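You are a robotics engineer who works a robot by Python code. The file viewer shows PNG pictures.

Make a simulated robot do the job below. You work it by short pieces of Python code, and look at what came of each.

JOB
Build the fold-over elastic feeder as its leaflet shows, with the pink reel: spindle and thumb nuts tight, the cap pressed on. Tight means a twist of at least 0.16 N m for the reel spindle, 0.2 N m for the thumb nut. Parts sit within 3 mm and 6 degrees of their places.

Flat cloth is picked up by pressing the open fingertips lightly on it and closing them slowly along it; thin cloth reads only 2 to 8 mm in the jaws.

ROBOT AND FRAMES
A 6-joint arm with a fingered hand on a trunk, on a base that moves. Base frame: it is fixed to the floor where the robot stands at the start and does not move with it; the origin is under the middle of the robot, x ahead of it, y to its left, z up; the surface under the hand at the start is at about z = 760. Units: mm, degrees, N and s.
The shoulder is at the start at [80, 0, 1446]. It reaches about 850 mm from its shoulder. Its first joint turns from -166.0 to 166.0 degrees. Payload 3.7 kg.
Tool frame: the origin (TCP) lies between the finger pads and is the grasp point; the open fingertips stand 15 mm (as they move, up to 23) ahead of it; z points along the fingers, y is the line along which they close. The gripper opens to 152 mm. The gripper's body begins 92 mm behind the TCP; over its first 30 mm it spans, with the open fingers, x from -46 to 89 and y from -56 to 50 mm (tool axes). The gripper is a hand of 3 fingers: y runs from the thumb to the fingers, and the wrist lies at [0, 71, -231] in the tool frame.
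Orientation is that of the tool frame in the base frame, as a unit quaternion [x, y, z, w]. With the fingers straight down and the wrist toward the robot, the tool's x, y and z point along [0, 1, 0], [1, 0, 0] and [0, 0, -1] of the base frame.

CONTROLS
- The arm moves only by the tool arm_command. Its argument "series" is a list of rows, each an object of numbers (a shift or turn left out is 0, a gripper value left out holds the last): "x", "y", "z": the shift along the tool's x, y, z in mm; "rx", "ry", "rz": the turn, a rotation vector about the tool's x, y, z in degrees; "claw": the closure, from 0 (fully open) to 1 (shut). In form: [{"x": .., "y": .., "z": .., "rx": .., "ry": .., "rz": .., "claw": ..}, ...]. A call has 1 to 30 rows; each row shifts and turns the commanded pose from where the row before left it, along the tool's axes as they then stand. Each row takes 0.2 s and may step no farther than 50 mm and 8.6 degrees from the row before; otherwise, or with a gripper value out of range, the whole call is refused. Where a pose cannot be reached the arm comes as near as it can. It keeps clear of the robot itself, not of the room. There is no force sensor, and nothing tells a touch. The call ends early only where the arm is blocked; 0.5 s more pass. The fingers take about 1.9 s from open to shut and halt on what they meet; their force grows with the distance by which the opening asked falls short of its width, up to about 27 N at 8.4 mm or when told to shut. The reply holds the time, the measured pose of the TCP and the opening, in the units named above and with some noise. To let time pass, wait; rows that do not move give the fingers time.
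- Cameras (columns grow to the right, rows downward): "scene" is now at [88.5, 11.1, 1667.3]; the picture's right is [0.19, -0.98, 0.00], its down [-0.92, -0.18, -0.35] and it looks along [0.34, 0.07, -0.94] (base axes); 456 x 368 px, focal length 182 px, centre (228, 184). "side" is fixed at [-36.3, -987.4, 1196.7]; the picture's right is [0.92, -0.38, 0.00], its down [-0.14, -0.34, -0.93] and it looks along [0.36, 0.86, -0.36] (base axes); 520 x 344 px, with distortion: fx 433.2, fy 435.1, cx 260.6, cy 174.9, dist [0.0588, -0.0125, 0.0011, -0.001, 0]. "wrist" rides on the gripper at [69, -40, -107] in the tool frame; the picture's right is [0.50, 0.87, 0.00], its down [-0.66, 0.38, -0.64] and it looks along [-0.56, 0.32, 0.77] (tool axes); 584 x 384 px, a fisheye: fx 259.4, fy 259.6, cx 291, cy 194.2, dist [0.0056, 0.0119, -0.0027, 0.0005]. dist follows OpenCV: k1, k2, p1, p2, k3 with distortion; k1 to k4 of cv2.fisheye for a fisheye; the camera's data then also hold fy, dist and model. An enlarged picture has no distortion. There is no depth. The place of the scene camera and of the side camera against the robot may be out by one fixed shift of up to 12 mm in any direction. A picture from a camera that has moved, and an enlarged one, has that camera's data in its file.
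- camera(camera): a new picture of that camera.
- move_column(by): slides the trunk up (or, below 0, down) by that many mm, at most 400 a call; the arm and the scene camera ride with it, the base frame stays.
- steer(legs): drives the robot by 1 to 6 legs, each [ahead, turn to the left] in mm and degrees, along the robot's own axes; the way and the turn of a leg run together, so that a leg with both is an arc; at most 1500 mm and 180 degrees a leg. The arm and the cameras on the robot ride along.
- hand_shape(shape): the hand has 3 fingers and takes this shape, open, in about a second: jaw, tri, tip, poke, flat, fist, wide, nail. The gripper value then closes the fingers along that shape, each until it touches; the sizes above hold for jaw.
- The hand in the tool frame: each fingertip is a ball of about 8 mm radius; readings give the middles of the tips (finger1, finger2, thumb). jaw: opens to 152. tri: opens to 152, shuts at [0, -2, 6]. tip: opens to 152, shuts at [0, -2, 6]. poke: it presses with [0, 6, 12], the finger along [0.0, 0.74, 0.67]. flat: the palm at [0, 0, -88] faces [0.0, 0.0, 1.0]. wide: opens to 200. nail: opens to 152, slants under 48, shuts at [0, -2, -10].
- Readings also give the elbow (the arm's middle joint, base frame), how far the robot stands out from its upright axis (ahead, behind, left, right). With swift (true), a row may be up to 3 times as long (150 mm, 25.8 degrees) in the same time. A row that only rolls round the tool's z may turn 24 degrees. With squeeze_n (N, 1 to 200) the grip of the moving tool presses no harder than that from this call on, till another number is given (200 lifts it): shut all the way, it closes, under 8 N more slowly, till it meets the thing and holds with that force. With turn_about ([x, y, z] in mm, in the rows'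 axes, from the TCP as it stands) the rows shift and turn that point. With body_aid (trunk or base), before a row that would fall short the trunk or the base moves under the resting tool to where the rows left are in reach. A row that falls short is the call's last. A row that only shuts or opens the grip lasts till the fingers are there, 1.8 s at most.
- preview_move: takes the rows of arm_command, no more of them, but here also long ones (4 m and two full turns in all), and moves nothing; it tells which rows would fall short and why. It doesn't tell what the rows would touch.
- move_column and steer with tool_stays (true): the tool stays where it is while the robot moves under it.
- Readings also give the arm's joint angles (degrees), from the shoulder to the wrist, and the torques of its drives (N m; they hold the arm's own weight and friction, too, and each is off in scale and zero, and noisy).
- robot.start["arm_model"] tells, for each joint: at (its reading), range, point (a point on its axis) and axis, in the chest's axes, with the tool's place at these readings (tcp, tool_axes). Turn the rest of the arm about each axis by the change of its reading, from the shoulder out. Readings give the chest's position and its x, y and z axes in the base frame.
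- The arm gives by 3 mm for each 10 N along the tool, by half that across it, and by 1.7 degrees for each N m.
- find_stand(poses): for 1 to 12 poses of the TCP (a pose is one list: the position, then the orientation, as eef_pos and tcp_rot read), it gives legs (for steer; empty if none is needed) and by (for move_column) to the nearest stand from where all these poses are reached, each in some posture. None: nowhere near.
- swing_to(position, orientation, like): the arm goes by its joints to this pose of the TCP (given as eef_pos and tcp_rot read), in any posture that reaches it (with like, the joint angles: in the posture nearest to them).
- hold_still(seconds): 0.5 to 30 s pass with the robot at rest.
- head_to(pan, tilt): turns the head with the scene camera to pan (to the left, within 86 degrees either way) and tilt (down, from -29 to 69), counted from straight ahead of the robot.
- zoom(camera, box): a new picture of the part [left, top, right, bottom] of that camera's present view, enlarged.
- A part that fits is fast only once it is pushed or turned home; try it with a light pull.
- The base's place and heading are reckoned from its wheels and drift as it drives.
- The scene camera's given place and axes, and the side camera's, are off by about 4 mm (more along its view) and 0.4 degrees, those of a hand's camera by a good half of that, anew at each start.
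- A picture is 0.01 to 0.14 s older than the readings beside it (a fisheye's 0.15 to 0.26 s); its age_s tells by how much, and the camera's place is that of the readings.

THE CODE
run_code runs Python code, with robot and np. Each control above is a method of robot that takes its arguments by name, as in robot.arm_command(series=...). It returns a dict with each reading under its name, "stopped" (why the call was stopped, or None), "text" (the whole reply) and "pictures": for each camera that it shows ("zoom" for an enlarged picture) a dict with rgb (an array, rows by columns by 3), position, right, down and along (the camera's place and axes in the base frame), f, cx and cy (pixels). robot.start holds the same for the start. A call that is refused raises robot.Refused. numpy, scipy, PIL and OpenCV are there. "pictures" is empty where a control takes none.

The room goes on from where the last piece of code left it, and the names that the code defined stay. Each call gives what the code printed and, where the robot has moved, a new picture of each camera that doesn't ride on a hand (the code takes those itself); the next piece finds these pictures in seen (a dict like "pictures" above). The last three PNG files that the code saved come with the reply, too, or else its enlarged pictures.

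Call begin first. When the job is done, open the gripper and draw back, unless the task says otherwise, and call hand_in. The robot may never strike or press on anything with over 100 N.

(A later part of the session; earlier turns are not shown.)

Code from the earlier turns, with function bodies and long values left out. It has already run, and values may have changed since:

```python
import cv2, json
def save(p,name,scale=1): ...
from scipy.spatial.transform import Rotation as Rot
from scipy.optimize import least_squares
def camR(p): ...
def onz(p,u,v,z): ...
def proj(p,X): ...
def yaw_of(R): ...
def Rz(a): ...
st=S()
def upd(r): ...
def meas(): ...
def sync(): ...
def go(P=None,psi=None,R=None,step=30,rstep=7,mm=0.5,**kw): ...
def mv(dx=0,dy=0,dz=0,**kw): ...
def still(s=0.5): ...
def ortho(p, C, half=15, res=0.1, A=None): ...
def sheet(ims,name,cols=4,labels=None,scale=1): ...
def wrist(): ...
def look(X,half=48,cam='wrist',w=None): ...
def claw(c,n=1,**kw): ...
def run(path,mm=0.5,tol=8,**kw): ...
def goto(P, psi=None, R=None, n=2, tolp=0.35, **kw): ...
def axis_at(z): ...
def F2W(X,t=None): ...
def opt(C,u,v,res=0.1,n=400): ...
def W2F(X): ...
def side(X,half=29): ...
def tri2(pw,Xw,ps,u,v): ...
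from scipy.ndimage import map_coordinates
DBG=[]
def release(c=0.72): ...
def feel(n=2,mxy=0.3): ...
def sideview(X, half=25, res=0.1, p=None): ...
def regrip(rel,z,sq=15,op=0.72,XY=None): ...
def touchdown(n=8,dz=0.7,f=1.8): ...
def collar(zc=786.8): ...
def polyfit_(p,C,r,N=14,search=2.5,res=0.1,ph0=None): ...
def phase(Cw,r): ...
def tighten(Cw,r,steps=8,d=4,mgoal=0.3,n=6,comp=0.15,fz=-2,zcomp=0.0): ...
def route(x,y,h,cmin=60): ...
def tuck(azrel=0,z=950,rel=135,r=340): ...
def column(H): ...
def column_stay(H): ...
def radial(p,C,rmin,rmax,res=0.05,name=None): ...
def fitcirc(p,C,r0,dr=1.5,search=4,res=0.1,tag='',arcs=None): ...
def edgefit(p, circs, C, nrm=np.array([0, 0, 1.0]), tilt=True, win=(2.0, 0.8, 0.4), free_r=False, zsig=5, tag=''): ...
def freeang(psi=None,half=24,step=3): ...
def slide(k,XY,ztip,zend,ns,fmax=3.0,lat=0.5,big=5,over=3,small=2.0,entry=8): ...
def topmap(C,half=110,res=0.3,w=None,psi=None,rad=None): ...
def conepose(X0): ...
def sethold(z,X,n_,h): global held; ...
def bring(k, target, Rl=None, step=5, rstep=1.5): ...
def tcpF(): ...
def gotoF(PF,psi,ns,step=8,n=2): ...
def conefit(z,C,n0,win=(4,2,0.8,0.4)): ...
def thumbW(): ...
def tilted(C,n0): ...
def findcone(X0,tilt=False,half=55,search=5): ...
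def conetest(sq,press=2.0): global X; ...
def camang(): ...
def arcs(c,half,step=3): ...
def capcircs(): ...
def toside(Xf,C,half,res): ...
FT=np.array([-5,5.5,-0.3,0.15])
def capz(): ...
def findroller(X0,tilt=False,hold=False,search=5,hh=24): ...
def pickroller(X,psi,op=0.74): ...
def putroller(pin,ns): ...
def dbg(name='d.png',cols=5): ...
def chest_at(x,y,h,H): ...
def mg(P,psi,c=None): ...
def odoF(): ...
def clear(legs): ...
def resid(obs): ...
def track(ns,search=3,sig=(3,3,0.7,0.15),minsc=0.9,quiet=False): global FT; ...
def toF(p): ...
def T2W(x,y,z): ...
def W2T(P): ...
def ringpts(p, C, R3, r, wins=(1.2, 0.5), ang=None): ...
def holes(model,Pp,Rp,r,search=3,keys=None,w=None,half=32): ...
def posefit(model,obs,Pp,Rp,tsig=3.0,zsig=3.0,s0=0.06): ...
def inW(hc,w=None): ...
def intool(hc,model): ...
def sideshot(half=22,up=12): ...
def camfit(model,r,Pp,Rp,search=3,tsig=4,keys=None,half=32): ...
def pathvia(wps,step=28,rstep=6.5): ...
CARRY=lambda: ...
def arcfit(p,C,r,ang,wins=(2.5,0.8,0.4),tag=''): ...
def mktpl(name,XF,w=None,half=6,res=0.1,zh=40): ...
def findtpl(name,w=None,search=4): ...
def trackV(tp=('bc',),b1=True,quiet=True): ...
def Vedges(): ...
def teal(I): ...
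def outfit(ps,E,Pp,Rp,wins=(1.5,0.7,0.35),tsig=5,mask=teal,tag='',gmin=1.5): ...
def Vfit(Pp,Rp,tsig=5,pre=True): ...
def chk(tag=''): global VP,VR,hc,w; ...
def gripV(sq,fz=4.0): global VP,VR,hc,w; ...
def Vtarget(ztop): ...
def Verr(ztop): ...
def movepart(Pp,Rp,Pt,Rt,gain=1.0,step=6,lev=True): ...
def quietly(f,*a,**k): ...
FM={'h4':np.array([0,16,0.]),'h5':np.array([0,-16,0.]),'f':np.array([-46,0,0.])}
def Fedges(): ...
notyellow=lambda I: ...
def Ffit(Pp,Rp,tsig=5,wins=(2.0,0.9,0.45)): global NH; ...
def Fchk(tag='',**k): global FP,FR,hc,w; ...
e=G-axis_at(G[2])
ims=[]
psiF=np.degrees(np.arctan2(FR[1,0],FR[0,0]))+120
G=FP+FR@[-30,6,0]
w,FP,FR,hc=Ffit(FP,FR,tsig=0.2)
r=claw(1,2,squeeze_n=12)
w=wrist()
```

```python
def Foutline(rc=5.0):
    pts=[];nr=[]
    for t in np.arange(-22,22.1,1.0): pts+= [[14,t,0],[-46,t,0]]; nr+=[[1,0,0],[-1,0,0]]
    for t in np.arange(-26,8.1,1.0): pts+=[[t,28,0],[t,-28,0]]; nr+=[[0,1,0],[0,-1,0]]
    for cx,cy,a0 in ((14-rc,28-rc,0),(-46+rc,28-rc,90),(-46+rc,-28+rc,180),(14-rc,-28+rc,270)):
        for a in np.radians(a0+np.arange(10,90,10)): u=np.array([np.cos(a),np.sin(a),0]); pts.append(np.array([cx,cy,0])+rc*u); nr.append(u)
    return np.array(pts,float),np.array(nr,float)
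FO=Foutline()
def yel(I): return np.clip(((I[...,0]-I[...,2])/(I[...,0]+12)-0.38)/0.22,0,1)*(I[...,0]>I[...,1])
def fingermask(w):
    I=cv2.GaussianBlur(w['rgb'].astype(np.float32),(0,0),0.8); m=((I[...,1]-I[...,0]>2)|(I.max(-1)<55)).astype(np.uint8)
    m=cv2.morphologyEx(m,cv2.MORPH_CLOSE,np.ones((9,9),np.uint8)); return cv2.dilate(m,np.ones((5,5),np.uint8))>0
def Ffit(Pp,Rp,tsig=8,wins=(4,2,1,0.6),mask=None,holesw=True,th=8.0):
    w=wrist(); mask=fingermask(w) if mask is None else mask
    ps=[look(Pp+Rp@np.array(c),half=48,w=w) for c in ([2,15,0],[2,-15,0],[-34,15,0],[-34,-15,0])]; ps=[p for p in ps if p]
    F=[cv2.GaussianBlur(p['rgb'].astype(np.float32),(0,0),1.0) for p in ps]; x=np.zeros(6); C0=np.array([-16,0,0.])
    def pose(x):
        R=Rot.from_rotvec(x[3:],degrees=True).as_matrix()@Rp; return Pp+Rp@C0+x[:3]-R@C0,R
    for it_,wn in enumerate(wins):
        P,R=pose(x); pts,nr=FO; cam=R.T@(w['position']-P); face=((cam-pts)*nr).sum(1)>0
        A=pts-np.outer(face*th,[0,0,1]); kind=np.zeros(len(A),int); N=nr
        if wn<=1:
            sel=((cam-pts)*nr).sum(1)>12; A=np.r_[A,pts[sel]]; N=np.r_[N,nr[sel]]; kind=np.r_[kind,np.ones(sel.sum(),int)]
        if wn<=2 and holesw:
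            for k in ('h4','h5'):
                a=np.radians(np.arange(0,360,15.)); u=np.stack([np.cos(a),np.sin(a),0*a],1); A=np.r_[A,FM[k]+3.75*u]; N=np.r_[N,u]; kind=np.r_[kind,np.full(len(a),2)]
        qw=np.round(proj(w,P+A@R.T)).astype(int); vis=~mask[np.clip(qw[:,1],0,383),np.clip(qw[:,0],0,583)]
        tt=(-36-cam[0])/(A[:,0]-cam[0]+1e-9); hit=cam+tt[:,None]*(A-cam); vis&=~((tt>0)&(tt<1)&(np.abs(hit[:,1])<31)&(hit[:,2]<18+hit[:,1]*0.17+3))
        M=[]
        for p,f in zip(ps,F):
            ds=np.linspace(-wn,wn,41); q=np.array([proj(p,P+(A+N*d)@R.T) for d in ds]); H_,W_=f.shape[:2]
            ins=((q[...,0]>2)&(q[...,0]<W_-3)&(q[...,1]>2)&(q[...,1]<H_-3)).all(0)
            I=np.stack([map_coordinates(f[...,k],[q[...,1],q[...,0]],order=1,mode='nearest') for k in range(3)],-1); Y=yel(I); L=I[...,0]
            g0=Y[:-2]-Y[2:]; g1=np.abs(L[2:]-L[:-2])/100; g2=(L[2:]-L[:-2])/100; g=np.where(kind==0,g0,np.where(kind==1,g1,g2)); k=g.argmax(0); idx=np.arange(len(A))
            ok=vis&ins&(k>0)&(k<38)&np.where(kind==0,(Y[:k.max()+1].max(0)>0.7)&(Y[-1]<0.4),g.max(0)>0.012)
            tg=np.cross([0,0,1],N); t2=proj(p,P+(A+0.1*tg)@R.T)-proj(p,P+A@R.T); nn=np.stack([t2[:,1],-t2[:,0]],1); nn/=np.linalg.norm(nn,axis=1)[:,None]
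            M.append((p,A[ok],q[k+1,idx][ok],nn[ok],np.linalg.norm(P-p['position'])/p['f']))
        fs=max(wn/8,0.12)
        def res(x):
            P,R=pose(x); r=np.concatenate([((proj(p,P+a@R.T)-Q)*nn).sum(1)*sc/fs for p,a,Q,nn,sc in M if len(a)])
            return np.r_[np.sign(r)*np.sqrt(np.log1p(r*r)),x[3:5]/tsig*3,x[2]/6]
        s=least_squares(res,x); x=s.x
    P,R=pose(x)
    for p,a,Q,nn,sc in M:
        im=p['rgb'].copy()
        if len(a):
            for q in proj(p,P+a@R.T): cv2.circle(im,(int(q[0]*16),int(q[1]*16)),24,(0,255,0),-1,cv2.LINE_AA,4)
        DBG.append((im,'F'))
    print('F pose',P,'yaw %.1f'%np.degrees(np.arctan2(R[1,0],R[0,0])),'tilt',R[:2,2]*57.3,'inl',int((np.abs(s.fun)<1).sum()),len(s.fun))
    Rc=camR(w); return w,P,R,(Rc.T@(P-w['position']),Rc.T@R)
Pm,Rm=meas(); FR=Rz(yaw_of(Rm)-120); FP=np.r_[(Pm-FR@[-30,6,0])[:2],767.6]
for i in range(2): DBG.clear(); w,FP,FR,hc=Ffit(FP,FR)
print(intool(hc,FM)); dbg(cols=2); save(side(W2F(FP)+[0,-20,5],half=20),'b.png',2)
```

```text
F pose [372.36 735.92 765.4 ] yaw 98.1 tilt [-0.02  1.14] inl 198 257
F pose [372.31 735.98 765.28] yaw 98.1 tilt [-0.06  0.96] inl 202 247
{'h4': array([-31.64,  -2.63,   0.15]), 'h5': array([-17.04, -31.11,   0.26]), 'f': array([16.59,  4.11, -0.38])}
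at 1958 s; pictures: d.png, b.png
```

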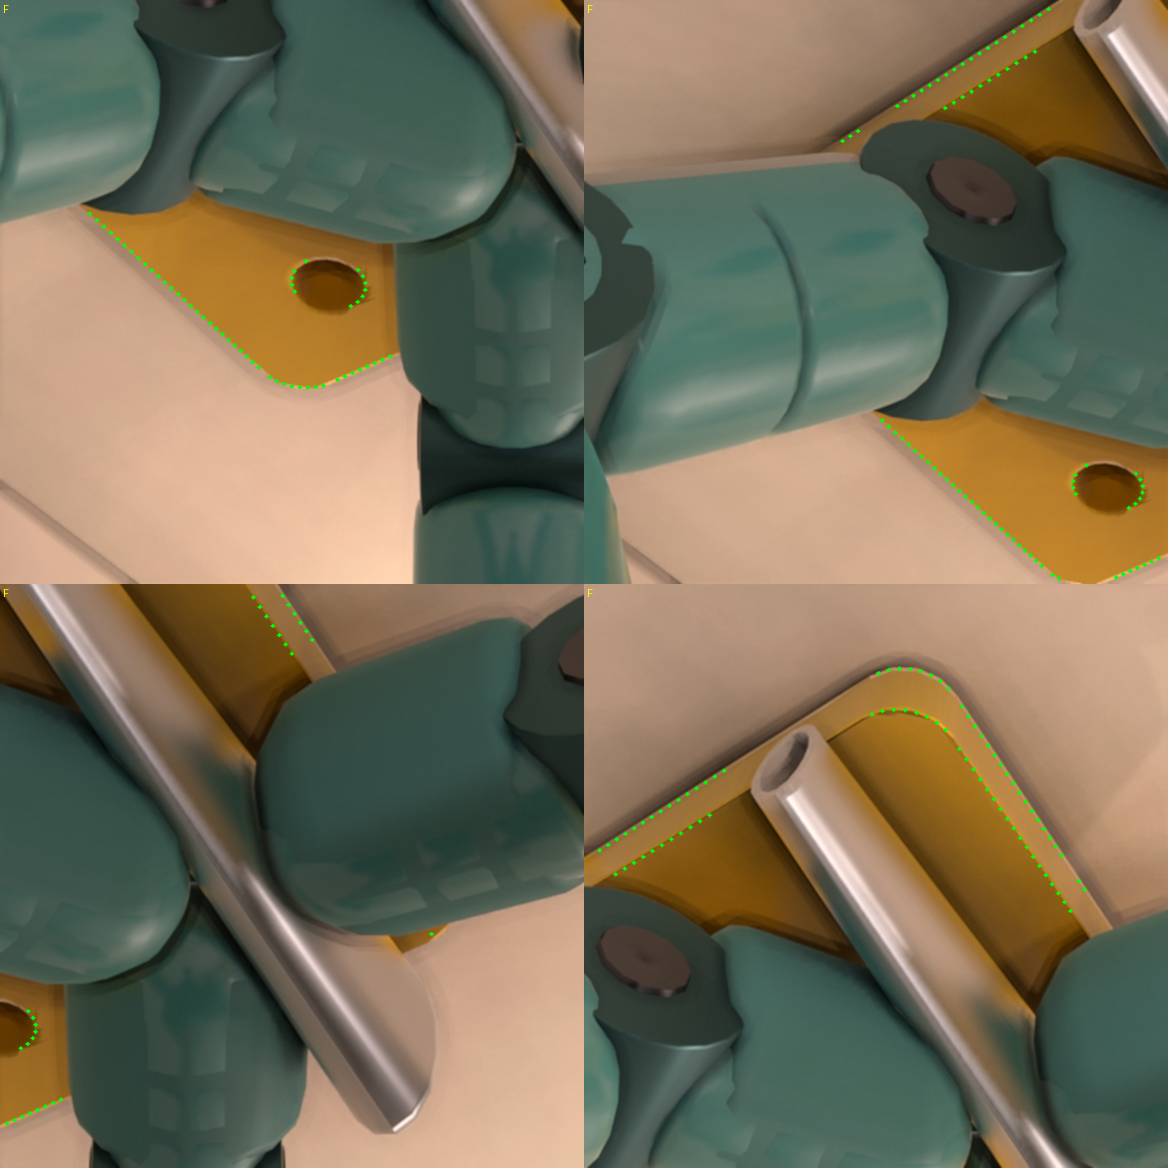

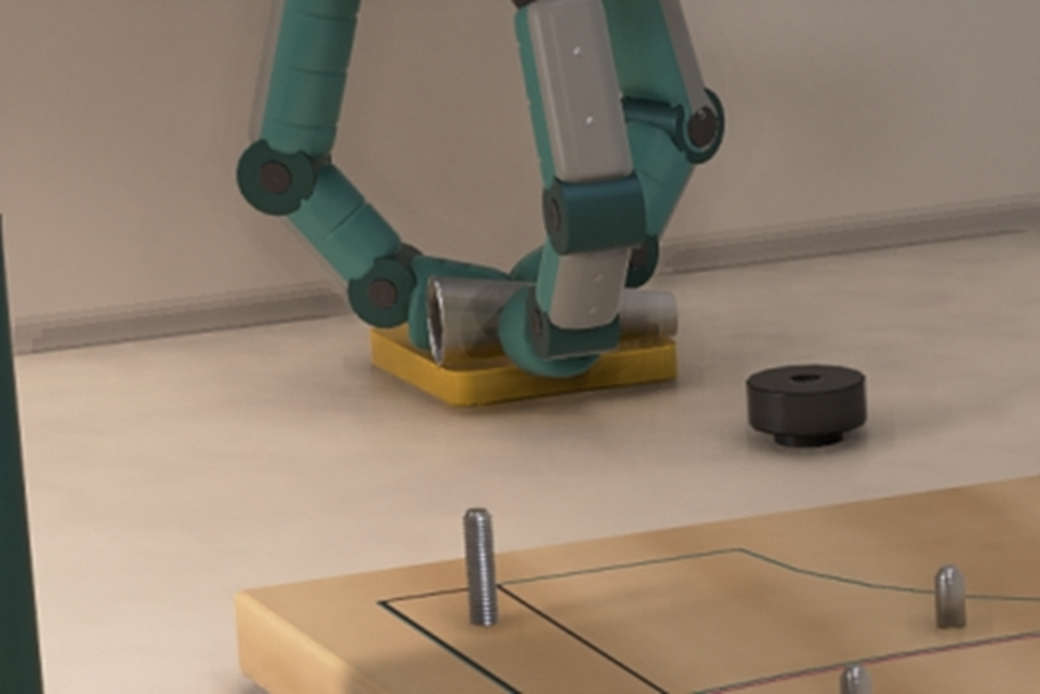

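```python
MASK=fingermask(w)
def Fchk(tag='',**k):
    global w,FP,FR,hc
    DBG.clear(); w,FP,FR,hc=Ffit(*inW(hc),**k); it=intool(hc,FM); print('>>',tag,st.last['time_s'],{k:v.tolist() for k,v in it.items()},st.last['opening'])
mv(dz=5,step=3); still(); Fchk('up5'); mv(dz=7,step=3); still(); Fchk('up12'); print(feel(3)); Fchk('rest')
save(side(W2F(FP)+[0,-20,5],half=20),'b.png',2); dbg(cols=2)
```

```text
F pose [371.42 737.1  770.37] yaw 98.1 tilt [0.11 1.34] inl 188 238
>> up5 1959.0 {'h4': [-31.74, -2.86, 0.56], 'h5': [-17.15, -31.34, 0.75], 'f': [16.48, 3.88, -0.14]} 7.8
F pose [370.23 738.31 778.1 ] yaw 98.1 tilt [0.32 1.46] inl 225 279
>> up12 1960.4 {'h4': [-31.95, -2.76, 0.08], 'h5': [-17.36, -31.24, 0.39], 'f': [16.28, 3.96, -0.64]} 7.7
[-0.19 -0.08  0.58  0.01 -0.04 -0.01]
F pose [370.24 738.3  778.15] yaw 98.1 tilt [0.29 1.47] inl 221 279
>> rest 1962.0 {'h4': [-31.85, -2.58, 0.08], 'h5': [-17.25, -31.05, 0.4], 'f': [16.38, 4.15, -0.74]} 7.8
at 1962 s; pictures: scene, side, b.png, d.png
```

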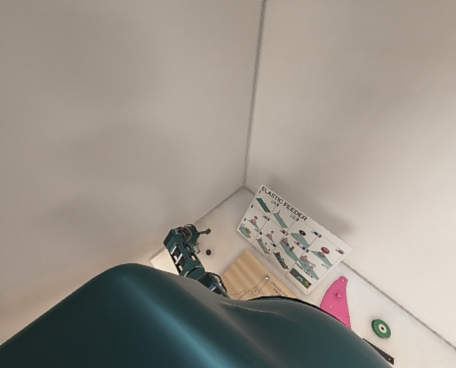

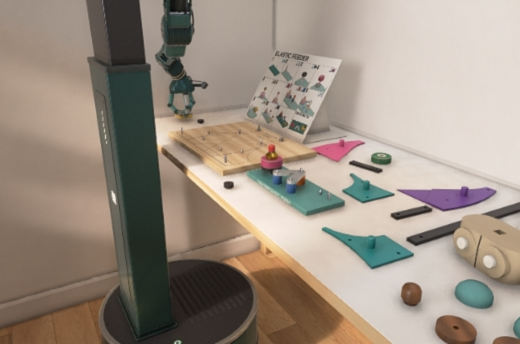

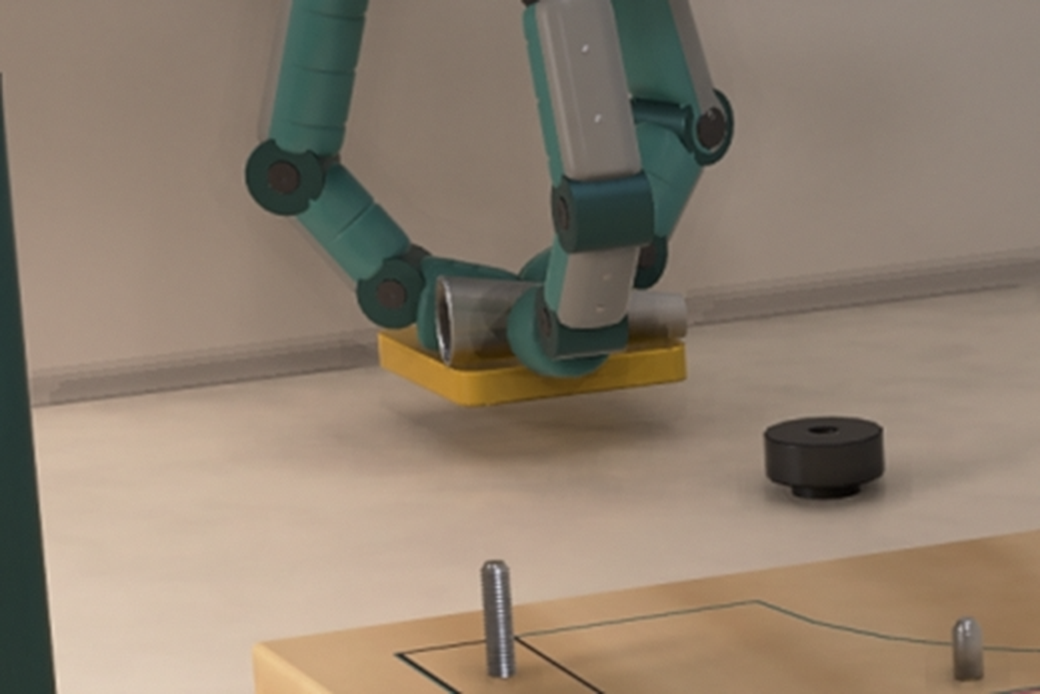

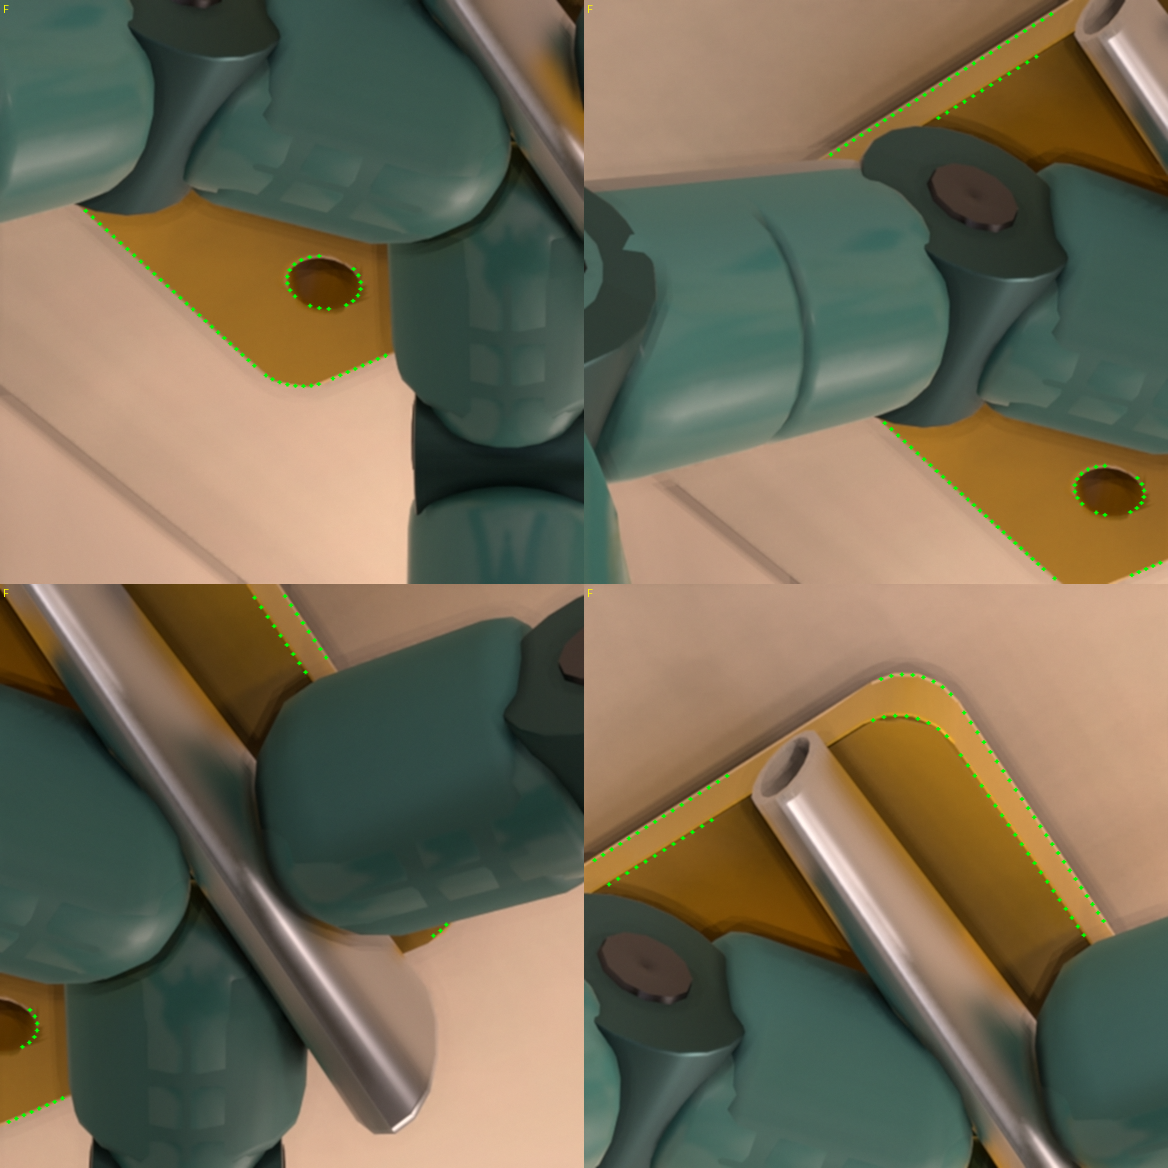

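```python
run(pathvia([(T2W(420,660,788),yaw_of(st.R)),(T2W(520,660,788),210),(T2W(550,610,785),200)],step=12)); still(); Fchk('moved')
for i in range(2):
    run(pathvia([(st.P+[-15,-15,0],yaw_of(st.R)-25),(st.P,yaw_of(st.R))]*2,step=8,rstep=5)); still(); Fchk('moved')
print(st.last['fingertips']); dbg(cols=2)
```

```text
F pose [515.04 692.67 782.05] yaw 83.0 tilt [0.47 1.28] inl 208 241
>> moved 1966.0 {'h4': [-31.45, -2.89, 0.6], 'h5': [-16.82, -31.35, 0.91], 'f': [16.79, 3.88, -0.33]} 7.4
F pose [514.88 694.52 781.32] yaw 82.8 tilt [0.64 1.44] inl 225 249
>> moved 1971.8 {'h4': [-31.6, -2.71, 0.6], 'h5': [-16.93, -31.14, 1.09], 'f': [16.62, 4.12, -0.5]} 7.4
F pose [516.58 694.48 781.58] yaw 82.7 tilt [0.88 1.92] inl 222 241
>> moved 1977.6 {'h4': [-31.41, -2.37, 0.92], 'h5': [-16.84, -30.86, 1.47], 'f': [16.83, 4.29, -0.28]} 7.4
[[14.4, 8.1, -10.9], [-6.0, 4.1, -10.8], [-0.7, -9.4, -12.4]]
at 1978 s; pictures: scene, side, d.png
```

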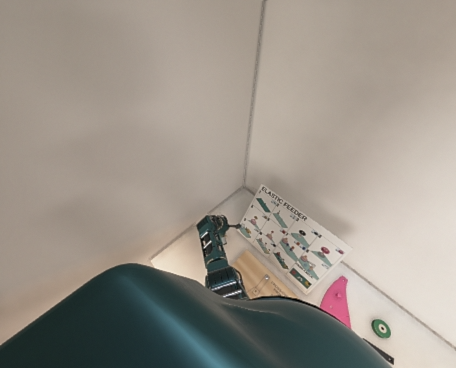

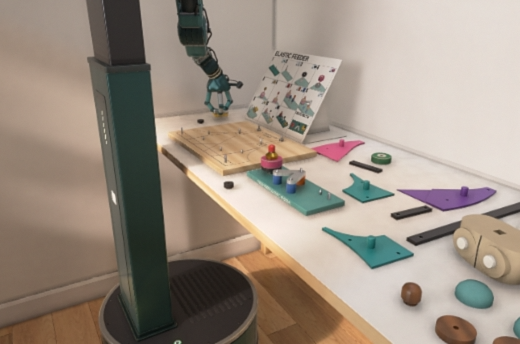

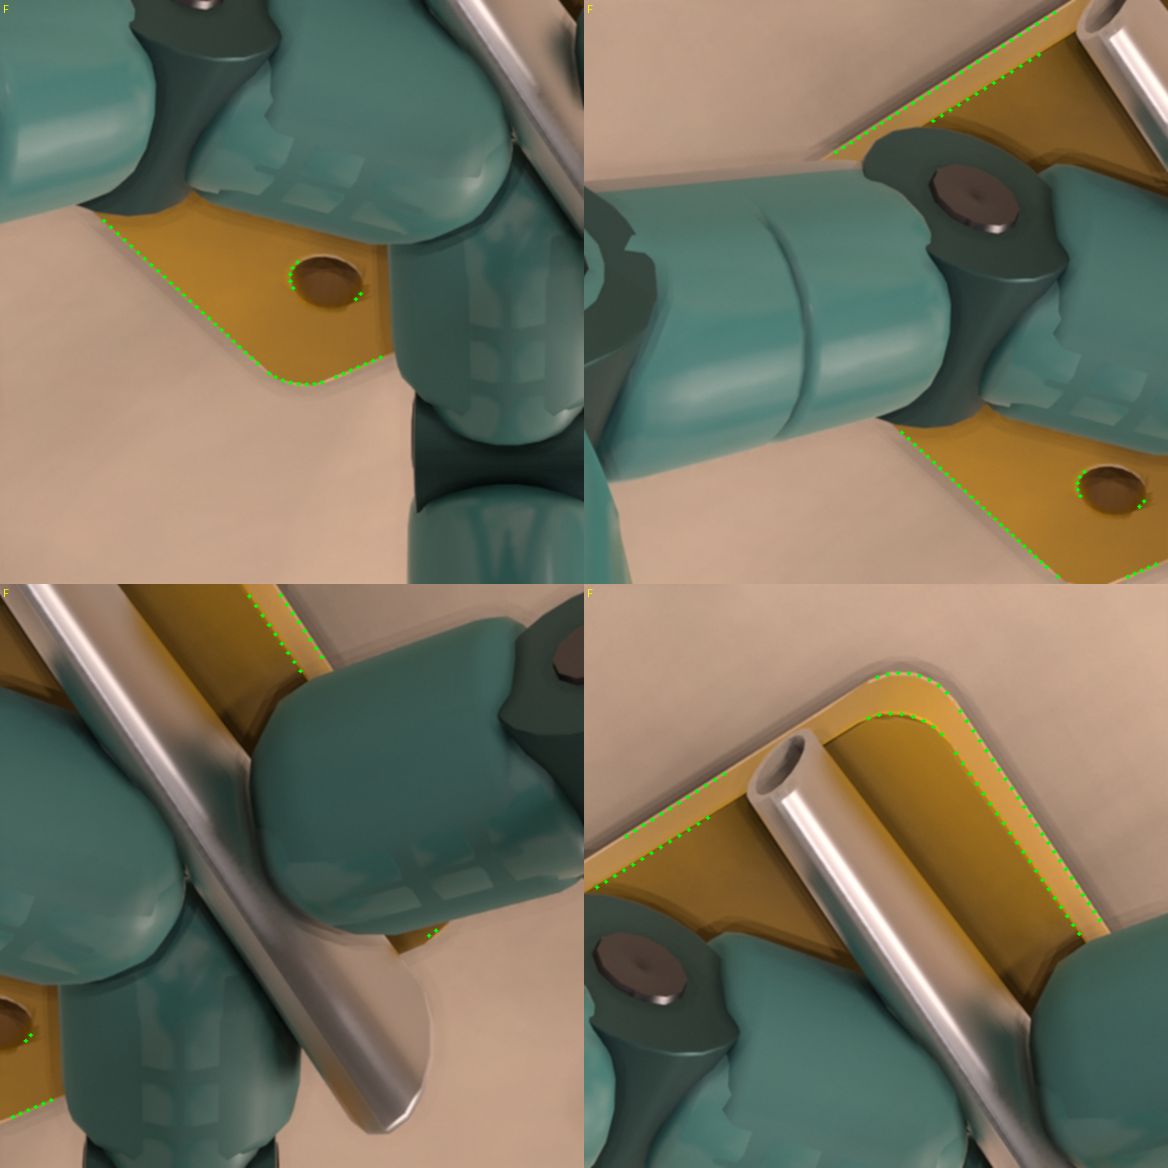

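```python
sync(); mv(dz=846-st.P[2],step=15)
run(pathvia([(F2W([520,450,846]),168),(F2W([555,250,846]),130),(F2W([540,5,846]),100)]),tol=14); still(); Fchk('arrived'); print(meas()[0],W2F(meas()[0]))
save(w,'w.png',2)
```

```text
F pose [604.49 -15.48 836.94] yaw -16.7 tilt [ 1.5  -1.58] inl 217 229
>> arrived 1985.5 {'h4': [-31.75, -2.76, 0.67], 'h5': [-17.23, -31.27, 1.28], 'f': [16.49, 3.82, -0.49]} 7.8
[576.   -1.8 840.8] [540.42   5.98 842.55]
at 1985 s; pictures: scene, side, w.png
```

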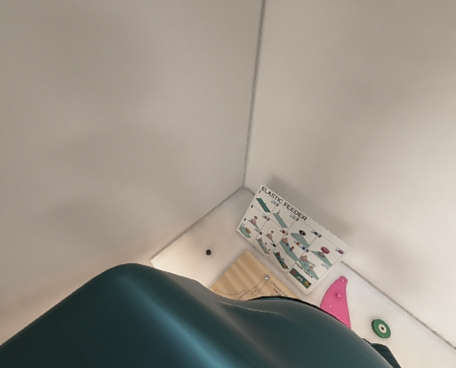

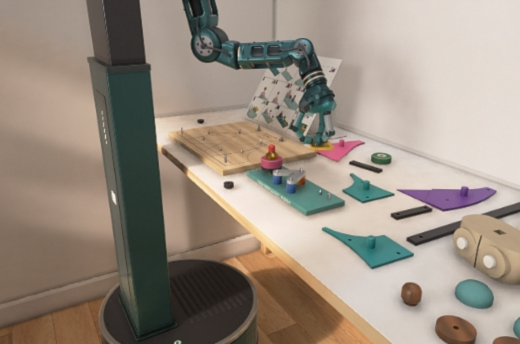

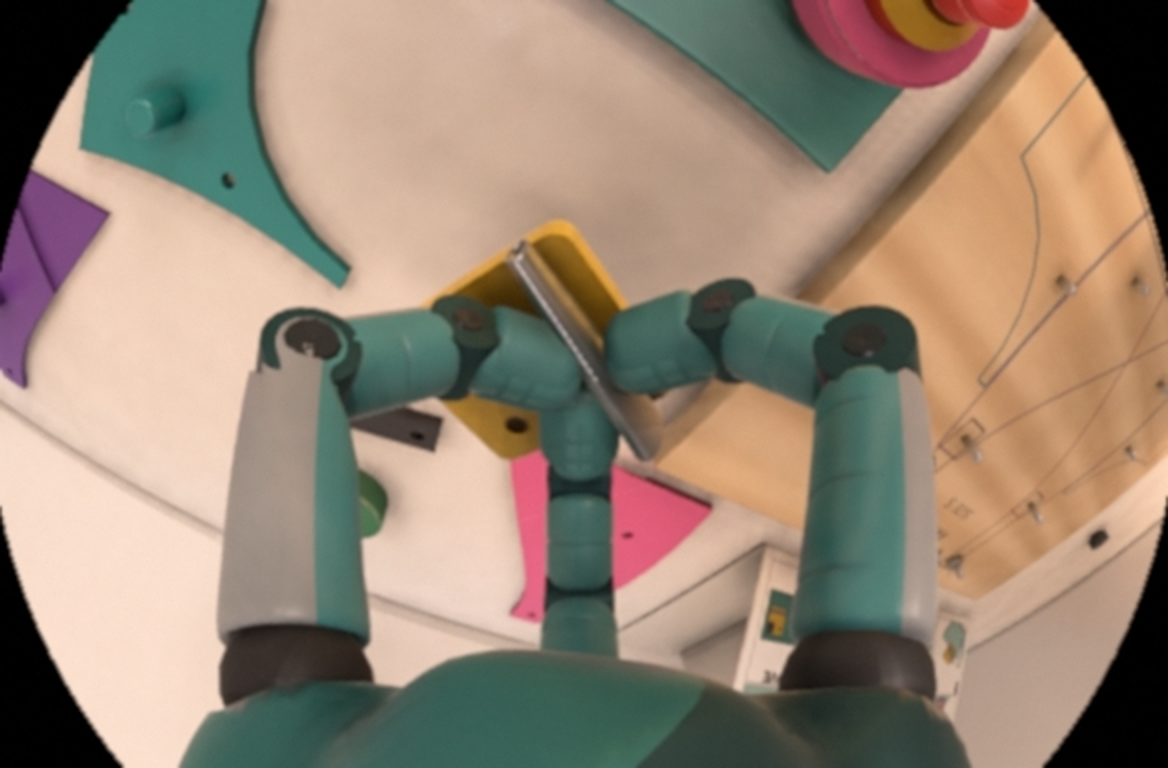

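```python
for nm,(u,v,zz) in dict(teal=(347,278,765),teal2=(268,150,765),board=(800,290,760),board2=(655,462,779),base=(830,170,774.8),pink=(513,462,765)).items(): print(nm,W2F(onz(w,u/2,v/2,zz)))
goto(F2W([532,5,778]),psi=100,step=10,n=1); Fchk('low'); print(W2F(FP))
mv(dz=770.5-meas()[0][2],step=3); print(touchdown(n=8,dz=0.8,f=1.5)); release(0.80); sync(); mv(dz=40,step=8); still()
FP[2]=767; DBG.clear(); w,FP,FR,hc=Ffit(FP,Rz(np.degrees(np.arctan2(FR[1,0],FR[0,0])))); FOLD_F=(W2F(FP),Rz(-FT[3])@FR); print(FOLD_F[0]); save(w,'w.png',1.5); dbg(cols=2)
```

```text
teal [614.73 -61.5  766.75]
teal2 [ 584.09 -116.88  766.75]
board [496.87  90.44 761.75]
board2 [600.29 101.77 780.75]
base [456.46  48.33 776.55]
pink [658.96  57.3  766.75]
F pose [596.83 -14.47 774.79] yaw -16.5 tilt [ 1.96 -2.62] inl 235 284
>> low 1987.9 {'h4': [-31.68, -2.53, 0.47], 'h5': [-17.27, -31.09, 1.56], 'f': [16.6, 3.83, -1.03]} 7.5
[561.25  -6.7  776.54]
z 769.6 Fz -0.4 7.5
z 769.5 Fz -0.3 7.5
z 767.6 Fz -0.7 7.6
z 767.6 Fz 0.8 7.6
z 767.0 Fz -2.7 7.6
True
F pose [599.13 -14.89 768.18] yaw -13.9 tilt [1.16 0.53] inl 362 375
[563.55  -7.12 769.93]
at 2001 s; pictures: scene, side, w.png, d.png
```

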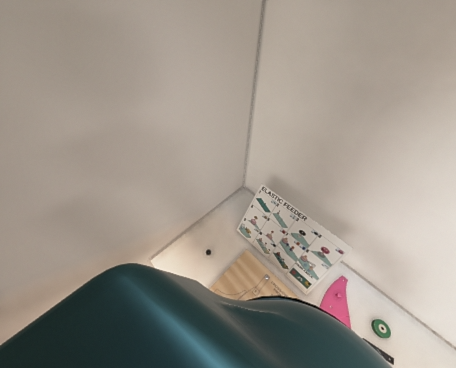

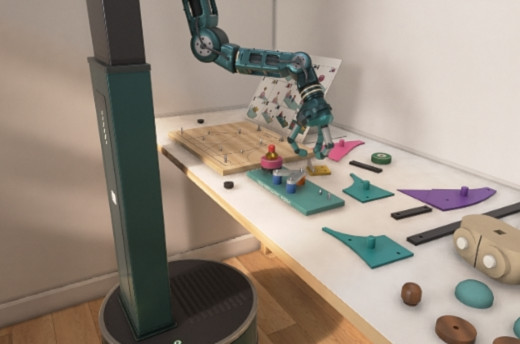

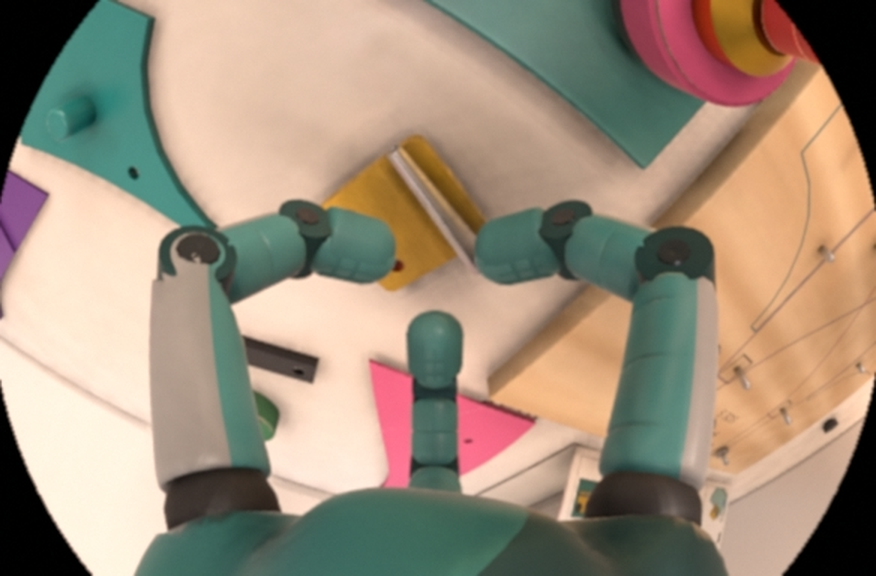

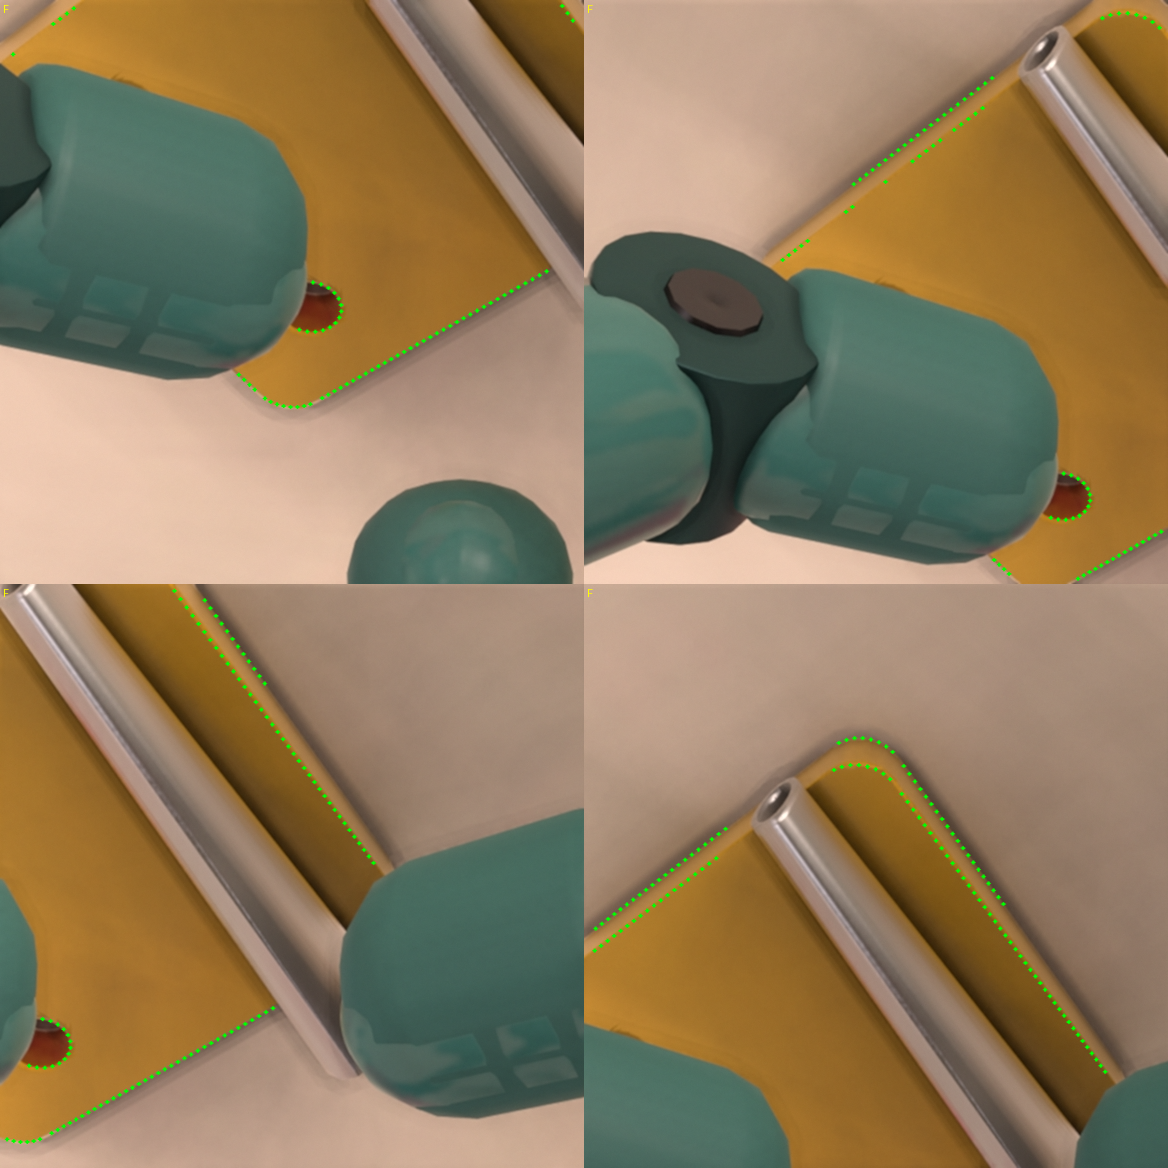

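```python
mv(dz=75,step=15)
run(pathvia([(F2W([555,250,900]),135),(F2W([500,450,900]),175),(T2W(460,560,880),200)]),tol=14); still()
upd(robot.hand_shape(shape='tri')); claw(0.72,2); sync()
N1=T2W(449,586,773.5); goto([N1[0],N1[1],815],psi=200,step=12)
z=look(N1,half=48); DBG.clear(); X,r=fitcirc(z,N1,3.15,0.6,search=7,res=0.08); print(X,r); N1=X
save(ortho(z,N1,20,0.05),'a.png'); save(z,'b.png',1.5)
```

```text
[408.22 633.94 771.75] 2.6999999999999997
at 2016 s; pictures: scene, side, a.png, b.png
```

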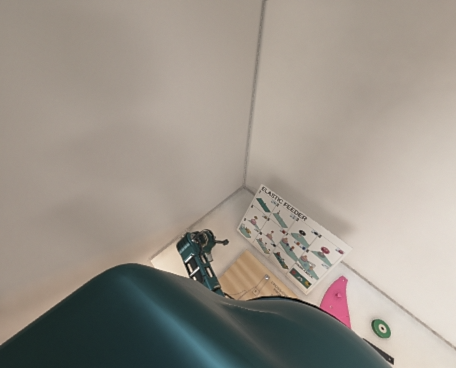

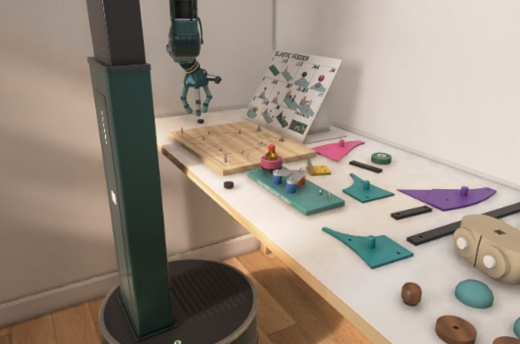

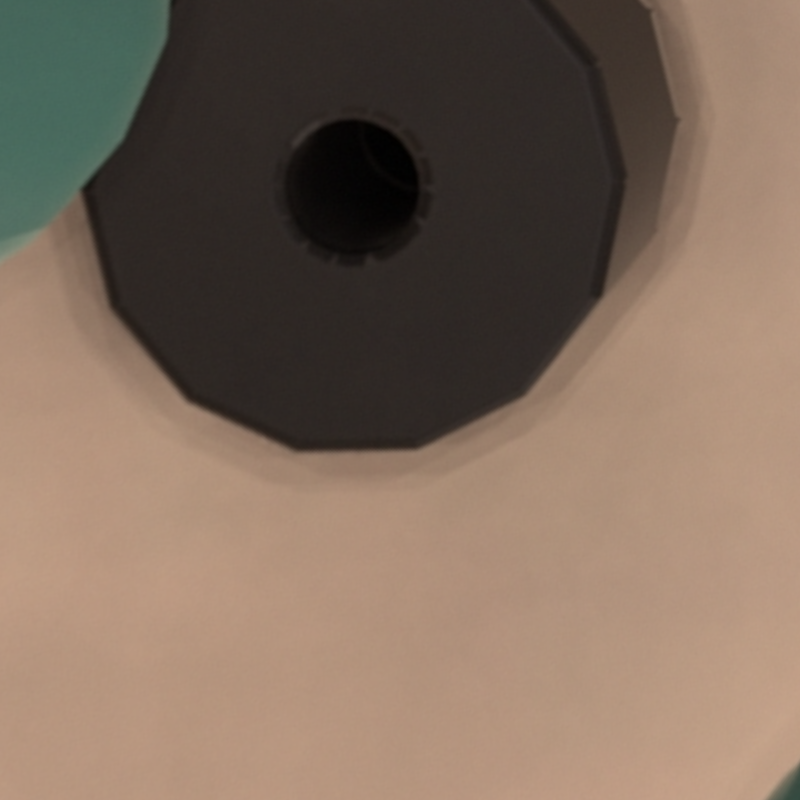

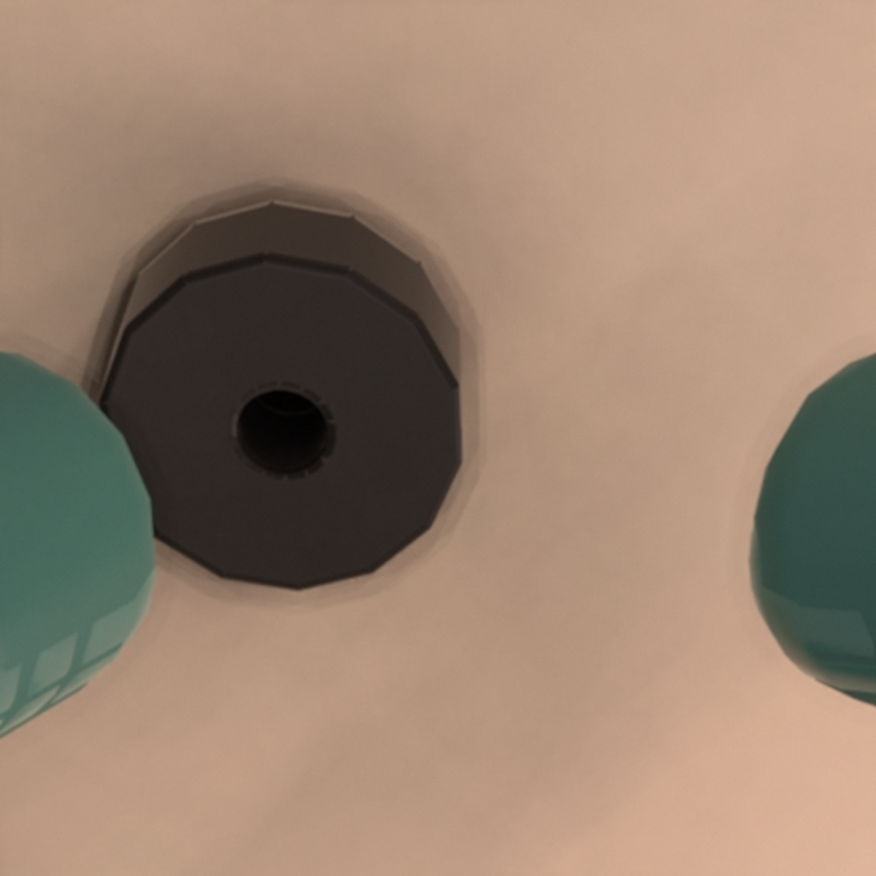

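```python
NR,NHB,NB=13.3,10.0,3.25
def Nfit(Pp,Rp,tsig=3,wins=(1.2,0.6,0.35),mask=None,free=False,bore=True,zsig=4,show_=True):
    w=wrist(); p=look(Pp-Rp[:,2]*3,half=48,w=w); f=np.log(cv2.GaussianBlur(p['rgb'].astype(np.float32),(0,0),1.0)+8); x=np.zeros(9)
    I0=cv2.GaussianBlur(p['rgb'].astype(np.float32),(0,0),2.0); fm=cv2.dilate(((I0[...,1]-I0[...,0]>10)).astype(np.uint8),np.ones((9,9),np.uint8))>0
    def pose(x): return Pp+x[:3],Rot.from_rotvec(x[3:6],degrees=True).as_matrix()@Rp
    ang=np.radians(np.arange(15)*360/14); V_=np.stack([np.cos(ang),np.sin(ang),0*ang],1)
    U=np.array([(1-t)*V_[k]+t*V_[k+1] for k in range(14) for t in (.12,.3,.5,.7,.88)]); Nn=np.array([(V_[k]+V_[k+1])/np.linalg.norm(V_[k]+V_[k+1]) for k in range(14) for t in range(5)])
    a=np.radians(np.arange(0,360,10.)); Bc=np.stack([np.cos(a),np.sin(a),0*a],1)
    def model(x): return np.r_[U*(NR+x[6]),U*(NR+x[6])-[0,0,NHB+x[7]],Bc*(NB+x[8])]
    N=np.r_[Nn,Nn,Bc]; Pm,Rm=meas(); fd=[np.radians(yaw_of(Rm)+k) for k in (60,-60,180)]
    for wn in wins:
        P,R=pose(x); A=model(x); cam=R.T@(w['position']-P); fc=((cam-A)*N).sum(1); sel=np.ones(len(A),bool); sel[70:140]=fc[70:140]>8; sel[140:]=bore
        if mask:
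            aw=np.arctan2((A@R.T)[:,1],(A@R.T)[:,0]); near=np.min([np.abs((aw-q+np.pi)%(2*np.pi)-np.pi) for q in fd],0); sel[:140]&=near[:140]>np.radians(mask)
        ds=np.linspace(-wn,wn,41); q=np.array([proj(p,P+(A+N*d)@R.T) for d in ds]); I=np.stack([map_coordinates(f[...,k],[q[...,1],q[...,0]],order=1,mode='nearest') for k in range(3)],-1)
        g=np.linalg.norm(I[2:]-I[:-2],axis=2); k=g.argmax(0); idx=np.arange(len(A)); qi=proj(p,P+(A-N*1.0*np.where(idx<140,1,-1)[:,None])@R.T).astype(int).clip(0,583)
        ok=sel&(k>0)&(k<38)&(g.max(0)>0.015)&~fm[qi[:,1],qi[:,0]]; Q=q[k+1,idx][ok]
        tg=np.cross([0,0,1],N); t2=proj(p,P+(A+0.1*tg)@R.T)-proj(p,P+A@R.T); nn=np.stack([t2[:,1],-t2[:,0]],1); nn=(nn/np.linalg.norm(nn,axis=1)[:,None])[ok]; sc=np.linalg.norm(P-p['position'])/p['f']
        def res(x):
            P,R=pose(x); r=((proj(p,P+model(x)[ok]@R.T)-Q)*nn).sum(1)*sc/max(0.1,wn/6)
            return np.r_[np.sign(r)*np.sqrt(np.log1p(r*r)),x[3:5]/tsig,x[2]/(0.001 if free else zsig),x[6:]/(5 if free else 0.001)]
        s=least_squares(res,x); x=s.x
    P,R=pose(x); im=p['rgb'].copy()
    for q in proj(p,P+model(x)[ok]@R.T): cv2.circle(im,(int(q[0]*16),int(q[1]*16)),24,(0,255,0),-1,cv2.LINE_AA,4)
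    DBG.append((im,'N')); yw=np.degrees(np.arctan2(R[1,0],R[0,0]))
    if show_: print('N pose',P,'yaw %.1f'%yw,'tilt',R[:2,2]*57.3,'inl',int((np.abs(s.fun)<1).sum()),len(s.fun),x[6:]+[NR,NHB,NB] if free else '')
    Rc=camR(w); return w,P,R,(Rc.T@(P-w['position']),Rc.T@R)
def Nfind(X0,search=4,**k):
    z=look(X0,half=48); X,ph,sc,d=polyfit_(z,X0,NR,search=search); return Nfit(X,Rz(-90-ph),**k)
N1=opt(N1,355,186,0.05,800); N1=onz(z,*proj(z,N1)[0],773.5)
goto([N1[0],N1[1],800],psi=200,step=8); DBG.clear(); w,NP,NRot,hc=Nfind(N1,free=True,tsig=0.3); N1=NP
zs=side(W2F(N1),half=20); print(tri2(zs if False else toF(w),W2F(N1),zs,*proj(zs,W2F(N1))[0]))
dbg(cols=2); save(sideview(W2F(N1)-[0,0,5],half=22,res=0.06),'b.png')
```

```text
N pose [421.65 636.53 773.5 ] yaw -114.7 tilt [ 0.04 -0.3 ] inl 113 140 [13.46  8.93  3.22]
(array([386.24, 644.37, 775.19]), [0.011050681428832141, 0.01105068142872151])
at 2018 s; pictures: scene, side, d.png, b.png
```

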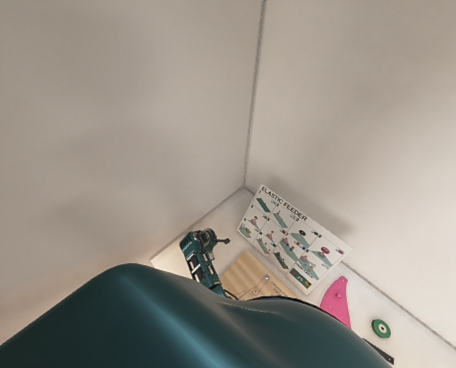

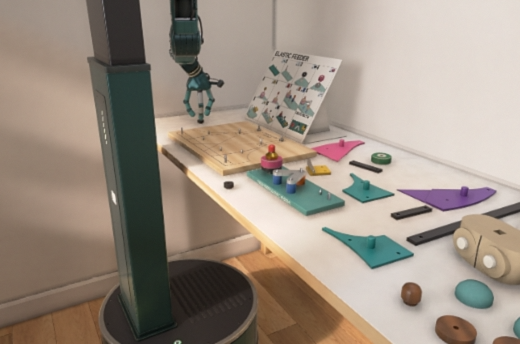

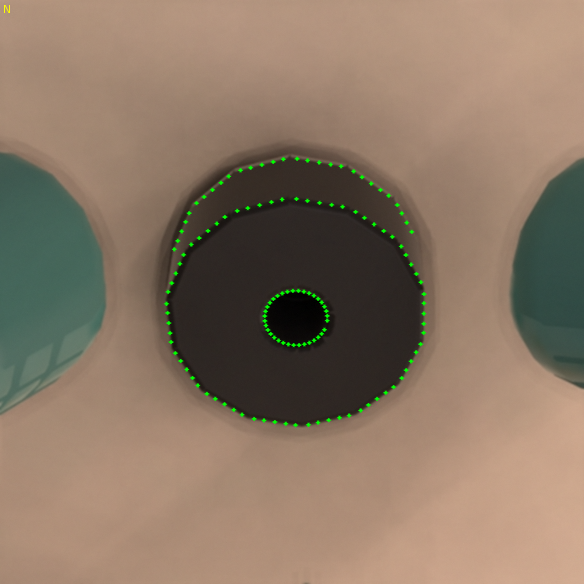

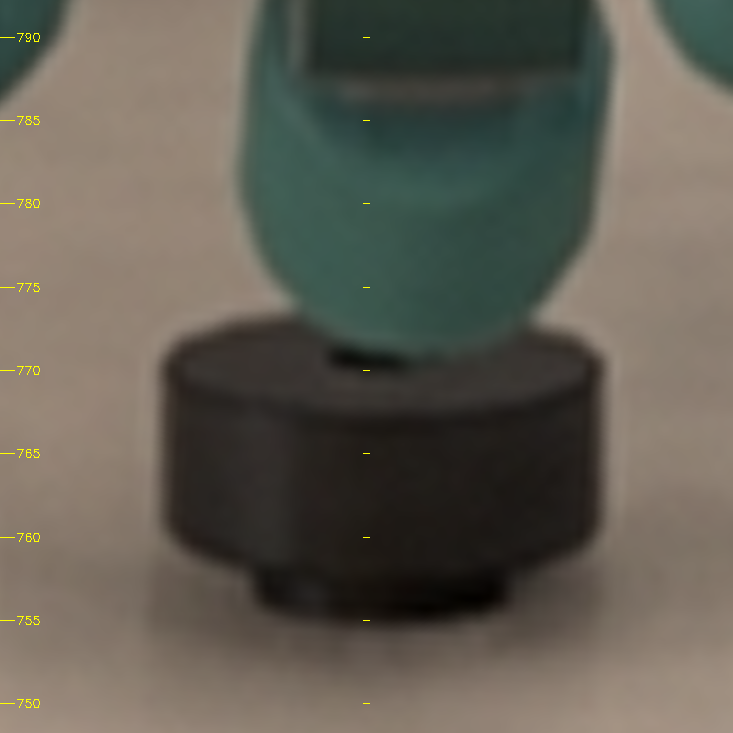

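```python
NR,NHB,NB=13.5,9.0,3.22
NM={'top':np.array([0,0,0.]),'bot':np.array([0,0,-13.])}
def picknut(NP,NRot,psi,sq=9):
    claw(0.73,2); goto([NP[0],NP[1],779],psi=psi,step=6); w,NP,NRot,hc=Nfit(NP,NRot,tsig=0.5,wins=(2,1,0.5,0.35)); e=NP-axis_at(NP[2]); print('e',e)
    mv(e[0]*0.8,e[1]*0.8,0); claw(0.775,2); touchdown(n=10,dz=0.8,f=1.5); mv(dz=0.3)
    claw(1,2,squeeze_n=3); r=claw(1,2,squeeze_n=sq); print(r['opening'],r['fingertips'])
    mv(dz=12,step=4); still(); P=meas()[0]; w,NP,NRot,hc=Nfind(np.r_[axis_at(P[2]-1)[:2]+[1,1],P[2]-1.5],mask=22,wins=(2,1,0.5,0.35),tsig=5); print(intool(hc,NM)); return w,NP,NRot,hc
DBG.clear(); w,NP,NRot,hc=picknut(NP,NRot,200)
run(pathvia([(st.P+[15,-15,0],yaw_of(st.R)-25),(st.P,yaw_of(st.R))]*2,step=8,rstep=5)); still()
w,NP,NRot,hc=Nfit(*inW(hc),mask=22,tsig=5); print(intool(hc,NM),feel(3)); dbg(cols=3)
```

```text
N pose [420.21 635.56 772.12] yaw -114.5 tilt [ 0.32 -0.43] inl 103 140 
e [-1.29 -2.65  0.  ]
z 776.6 Fz -0.1 33.6
z 776.5 Fz -0.3 33.6
z 776.3 Fz -3.5 34.7
22.9 [[15.9, 9.3, 4.9], [-17.3, 9.5, 4.9], [-0.4, -17.8, 5.5]]
N pose [418.86 636.99 783.62] yaw -88.9 tilt [1.59 1.5 ] inl 71 99 
{'top': array([-0.66,  1.37, -0.2 ]), 'bot': array([-0.45,  1.85, 12.79])}
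N pose [420.42 636.12 785.33] yaw -88.1 tilt [-0.51  0.61] inl 74 93 
{'top': array([-0.52,  1.43, -0.59]), 'bot': array([-0.38,  1.39, 12.4 ])} [-0.27 -0.42  0.54  0.1  -0.05  0.02]
at 2040 s; pictures: scene, side, d.png
```

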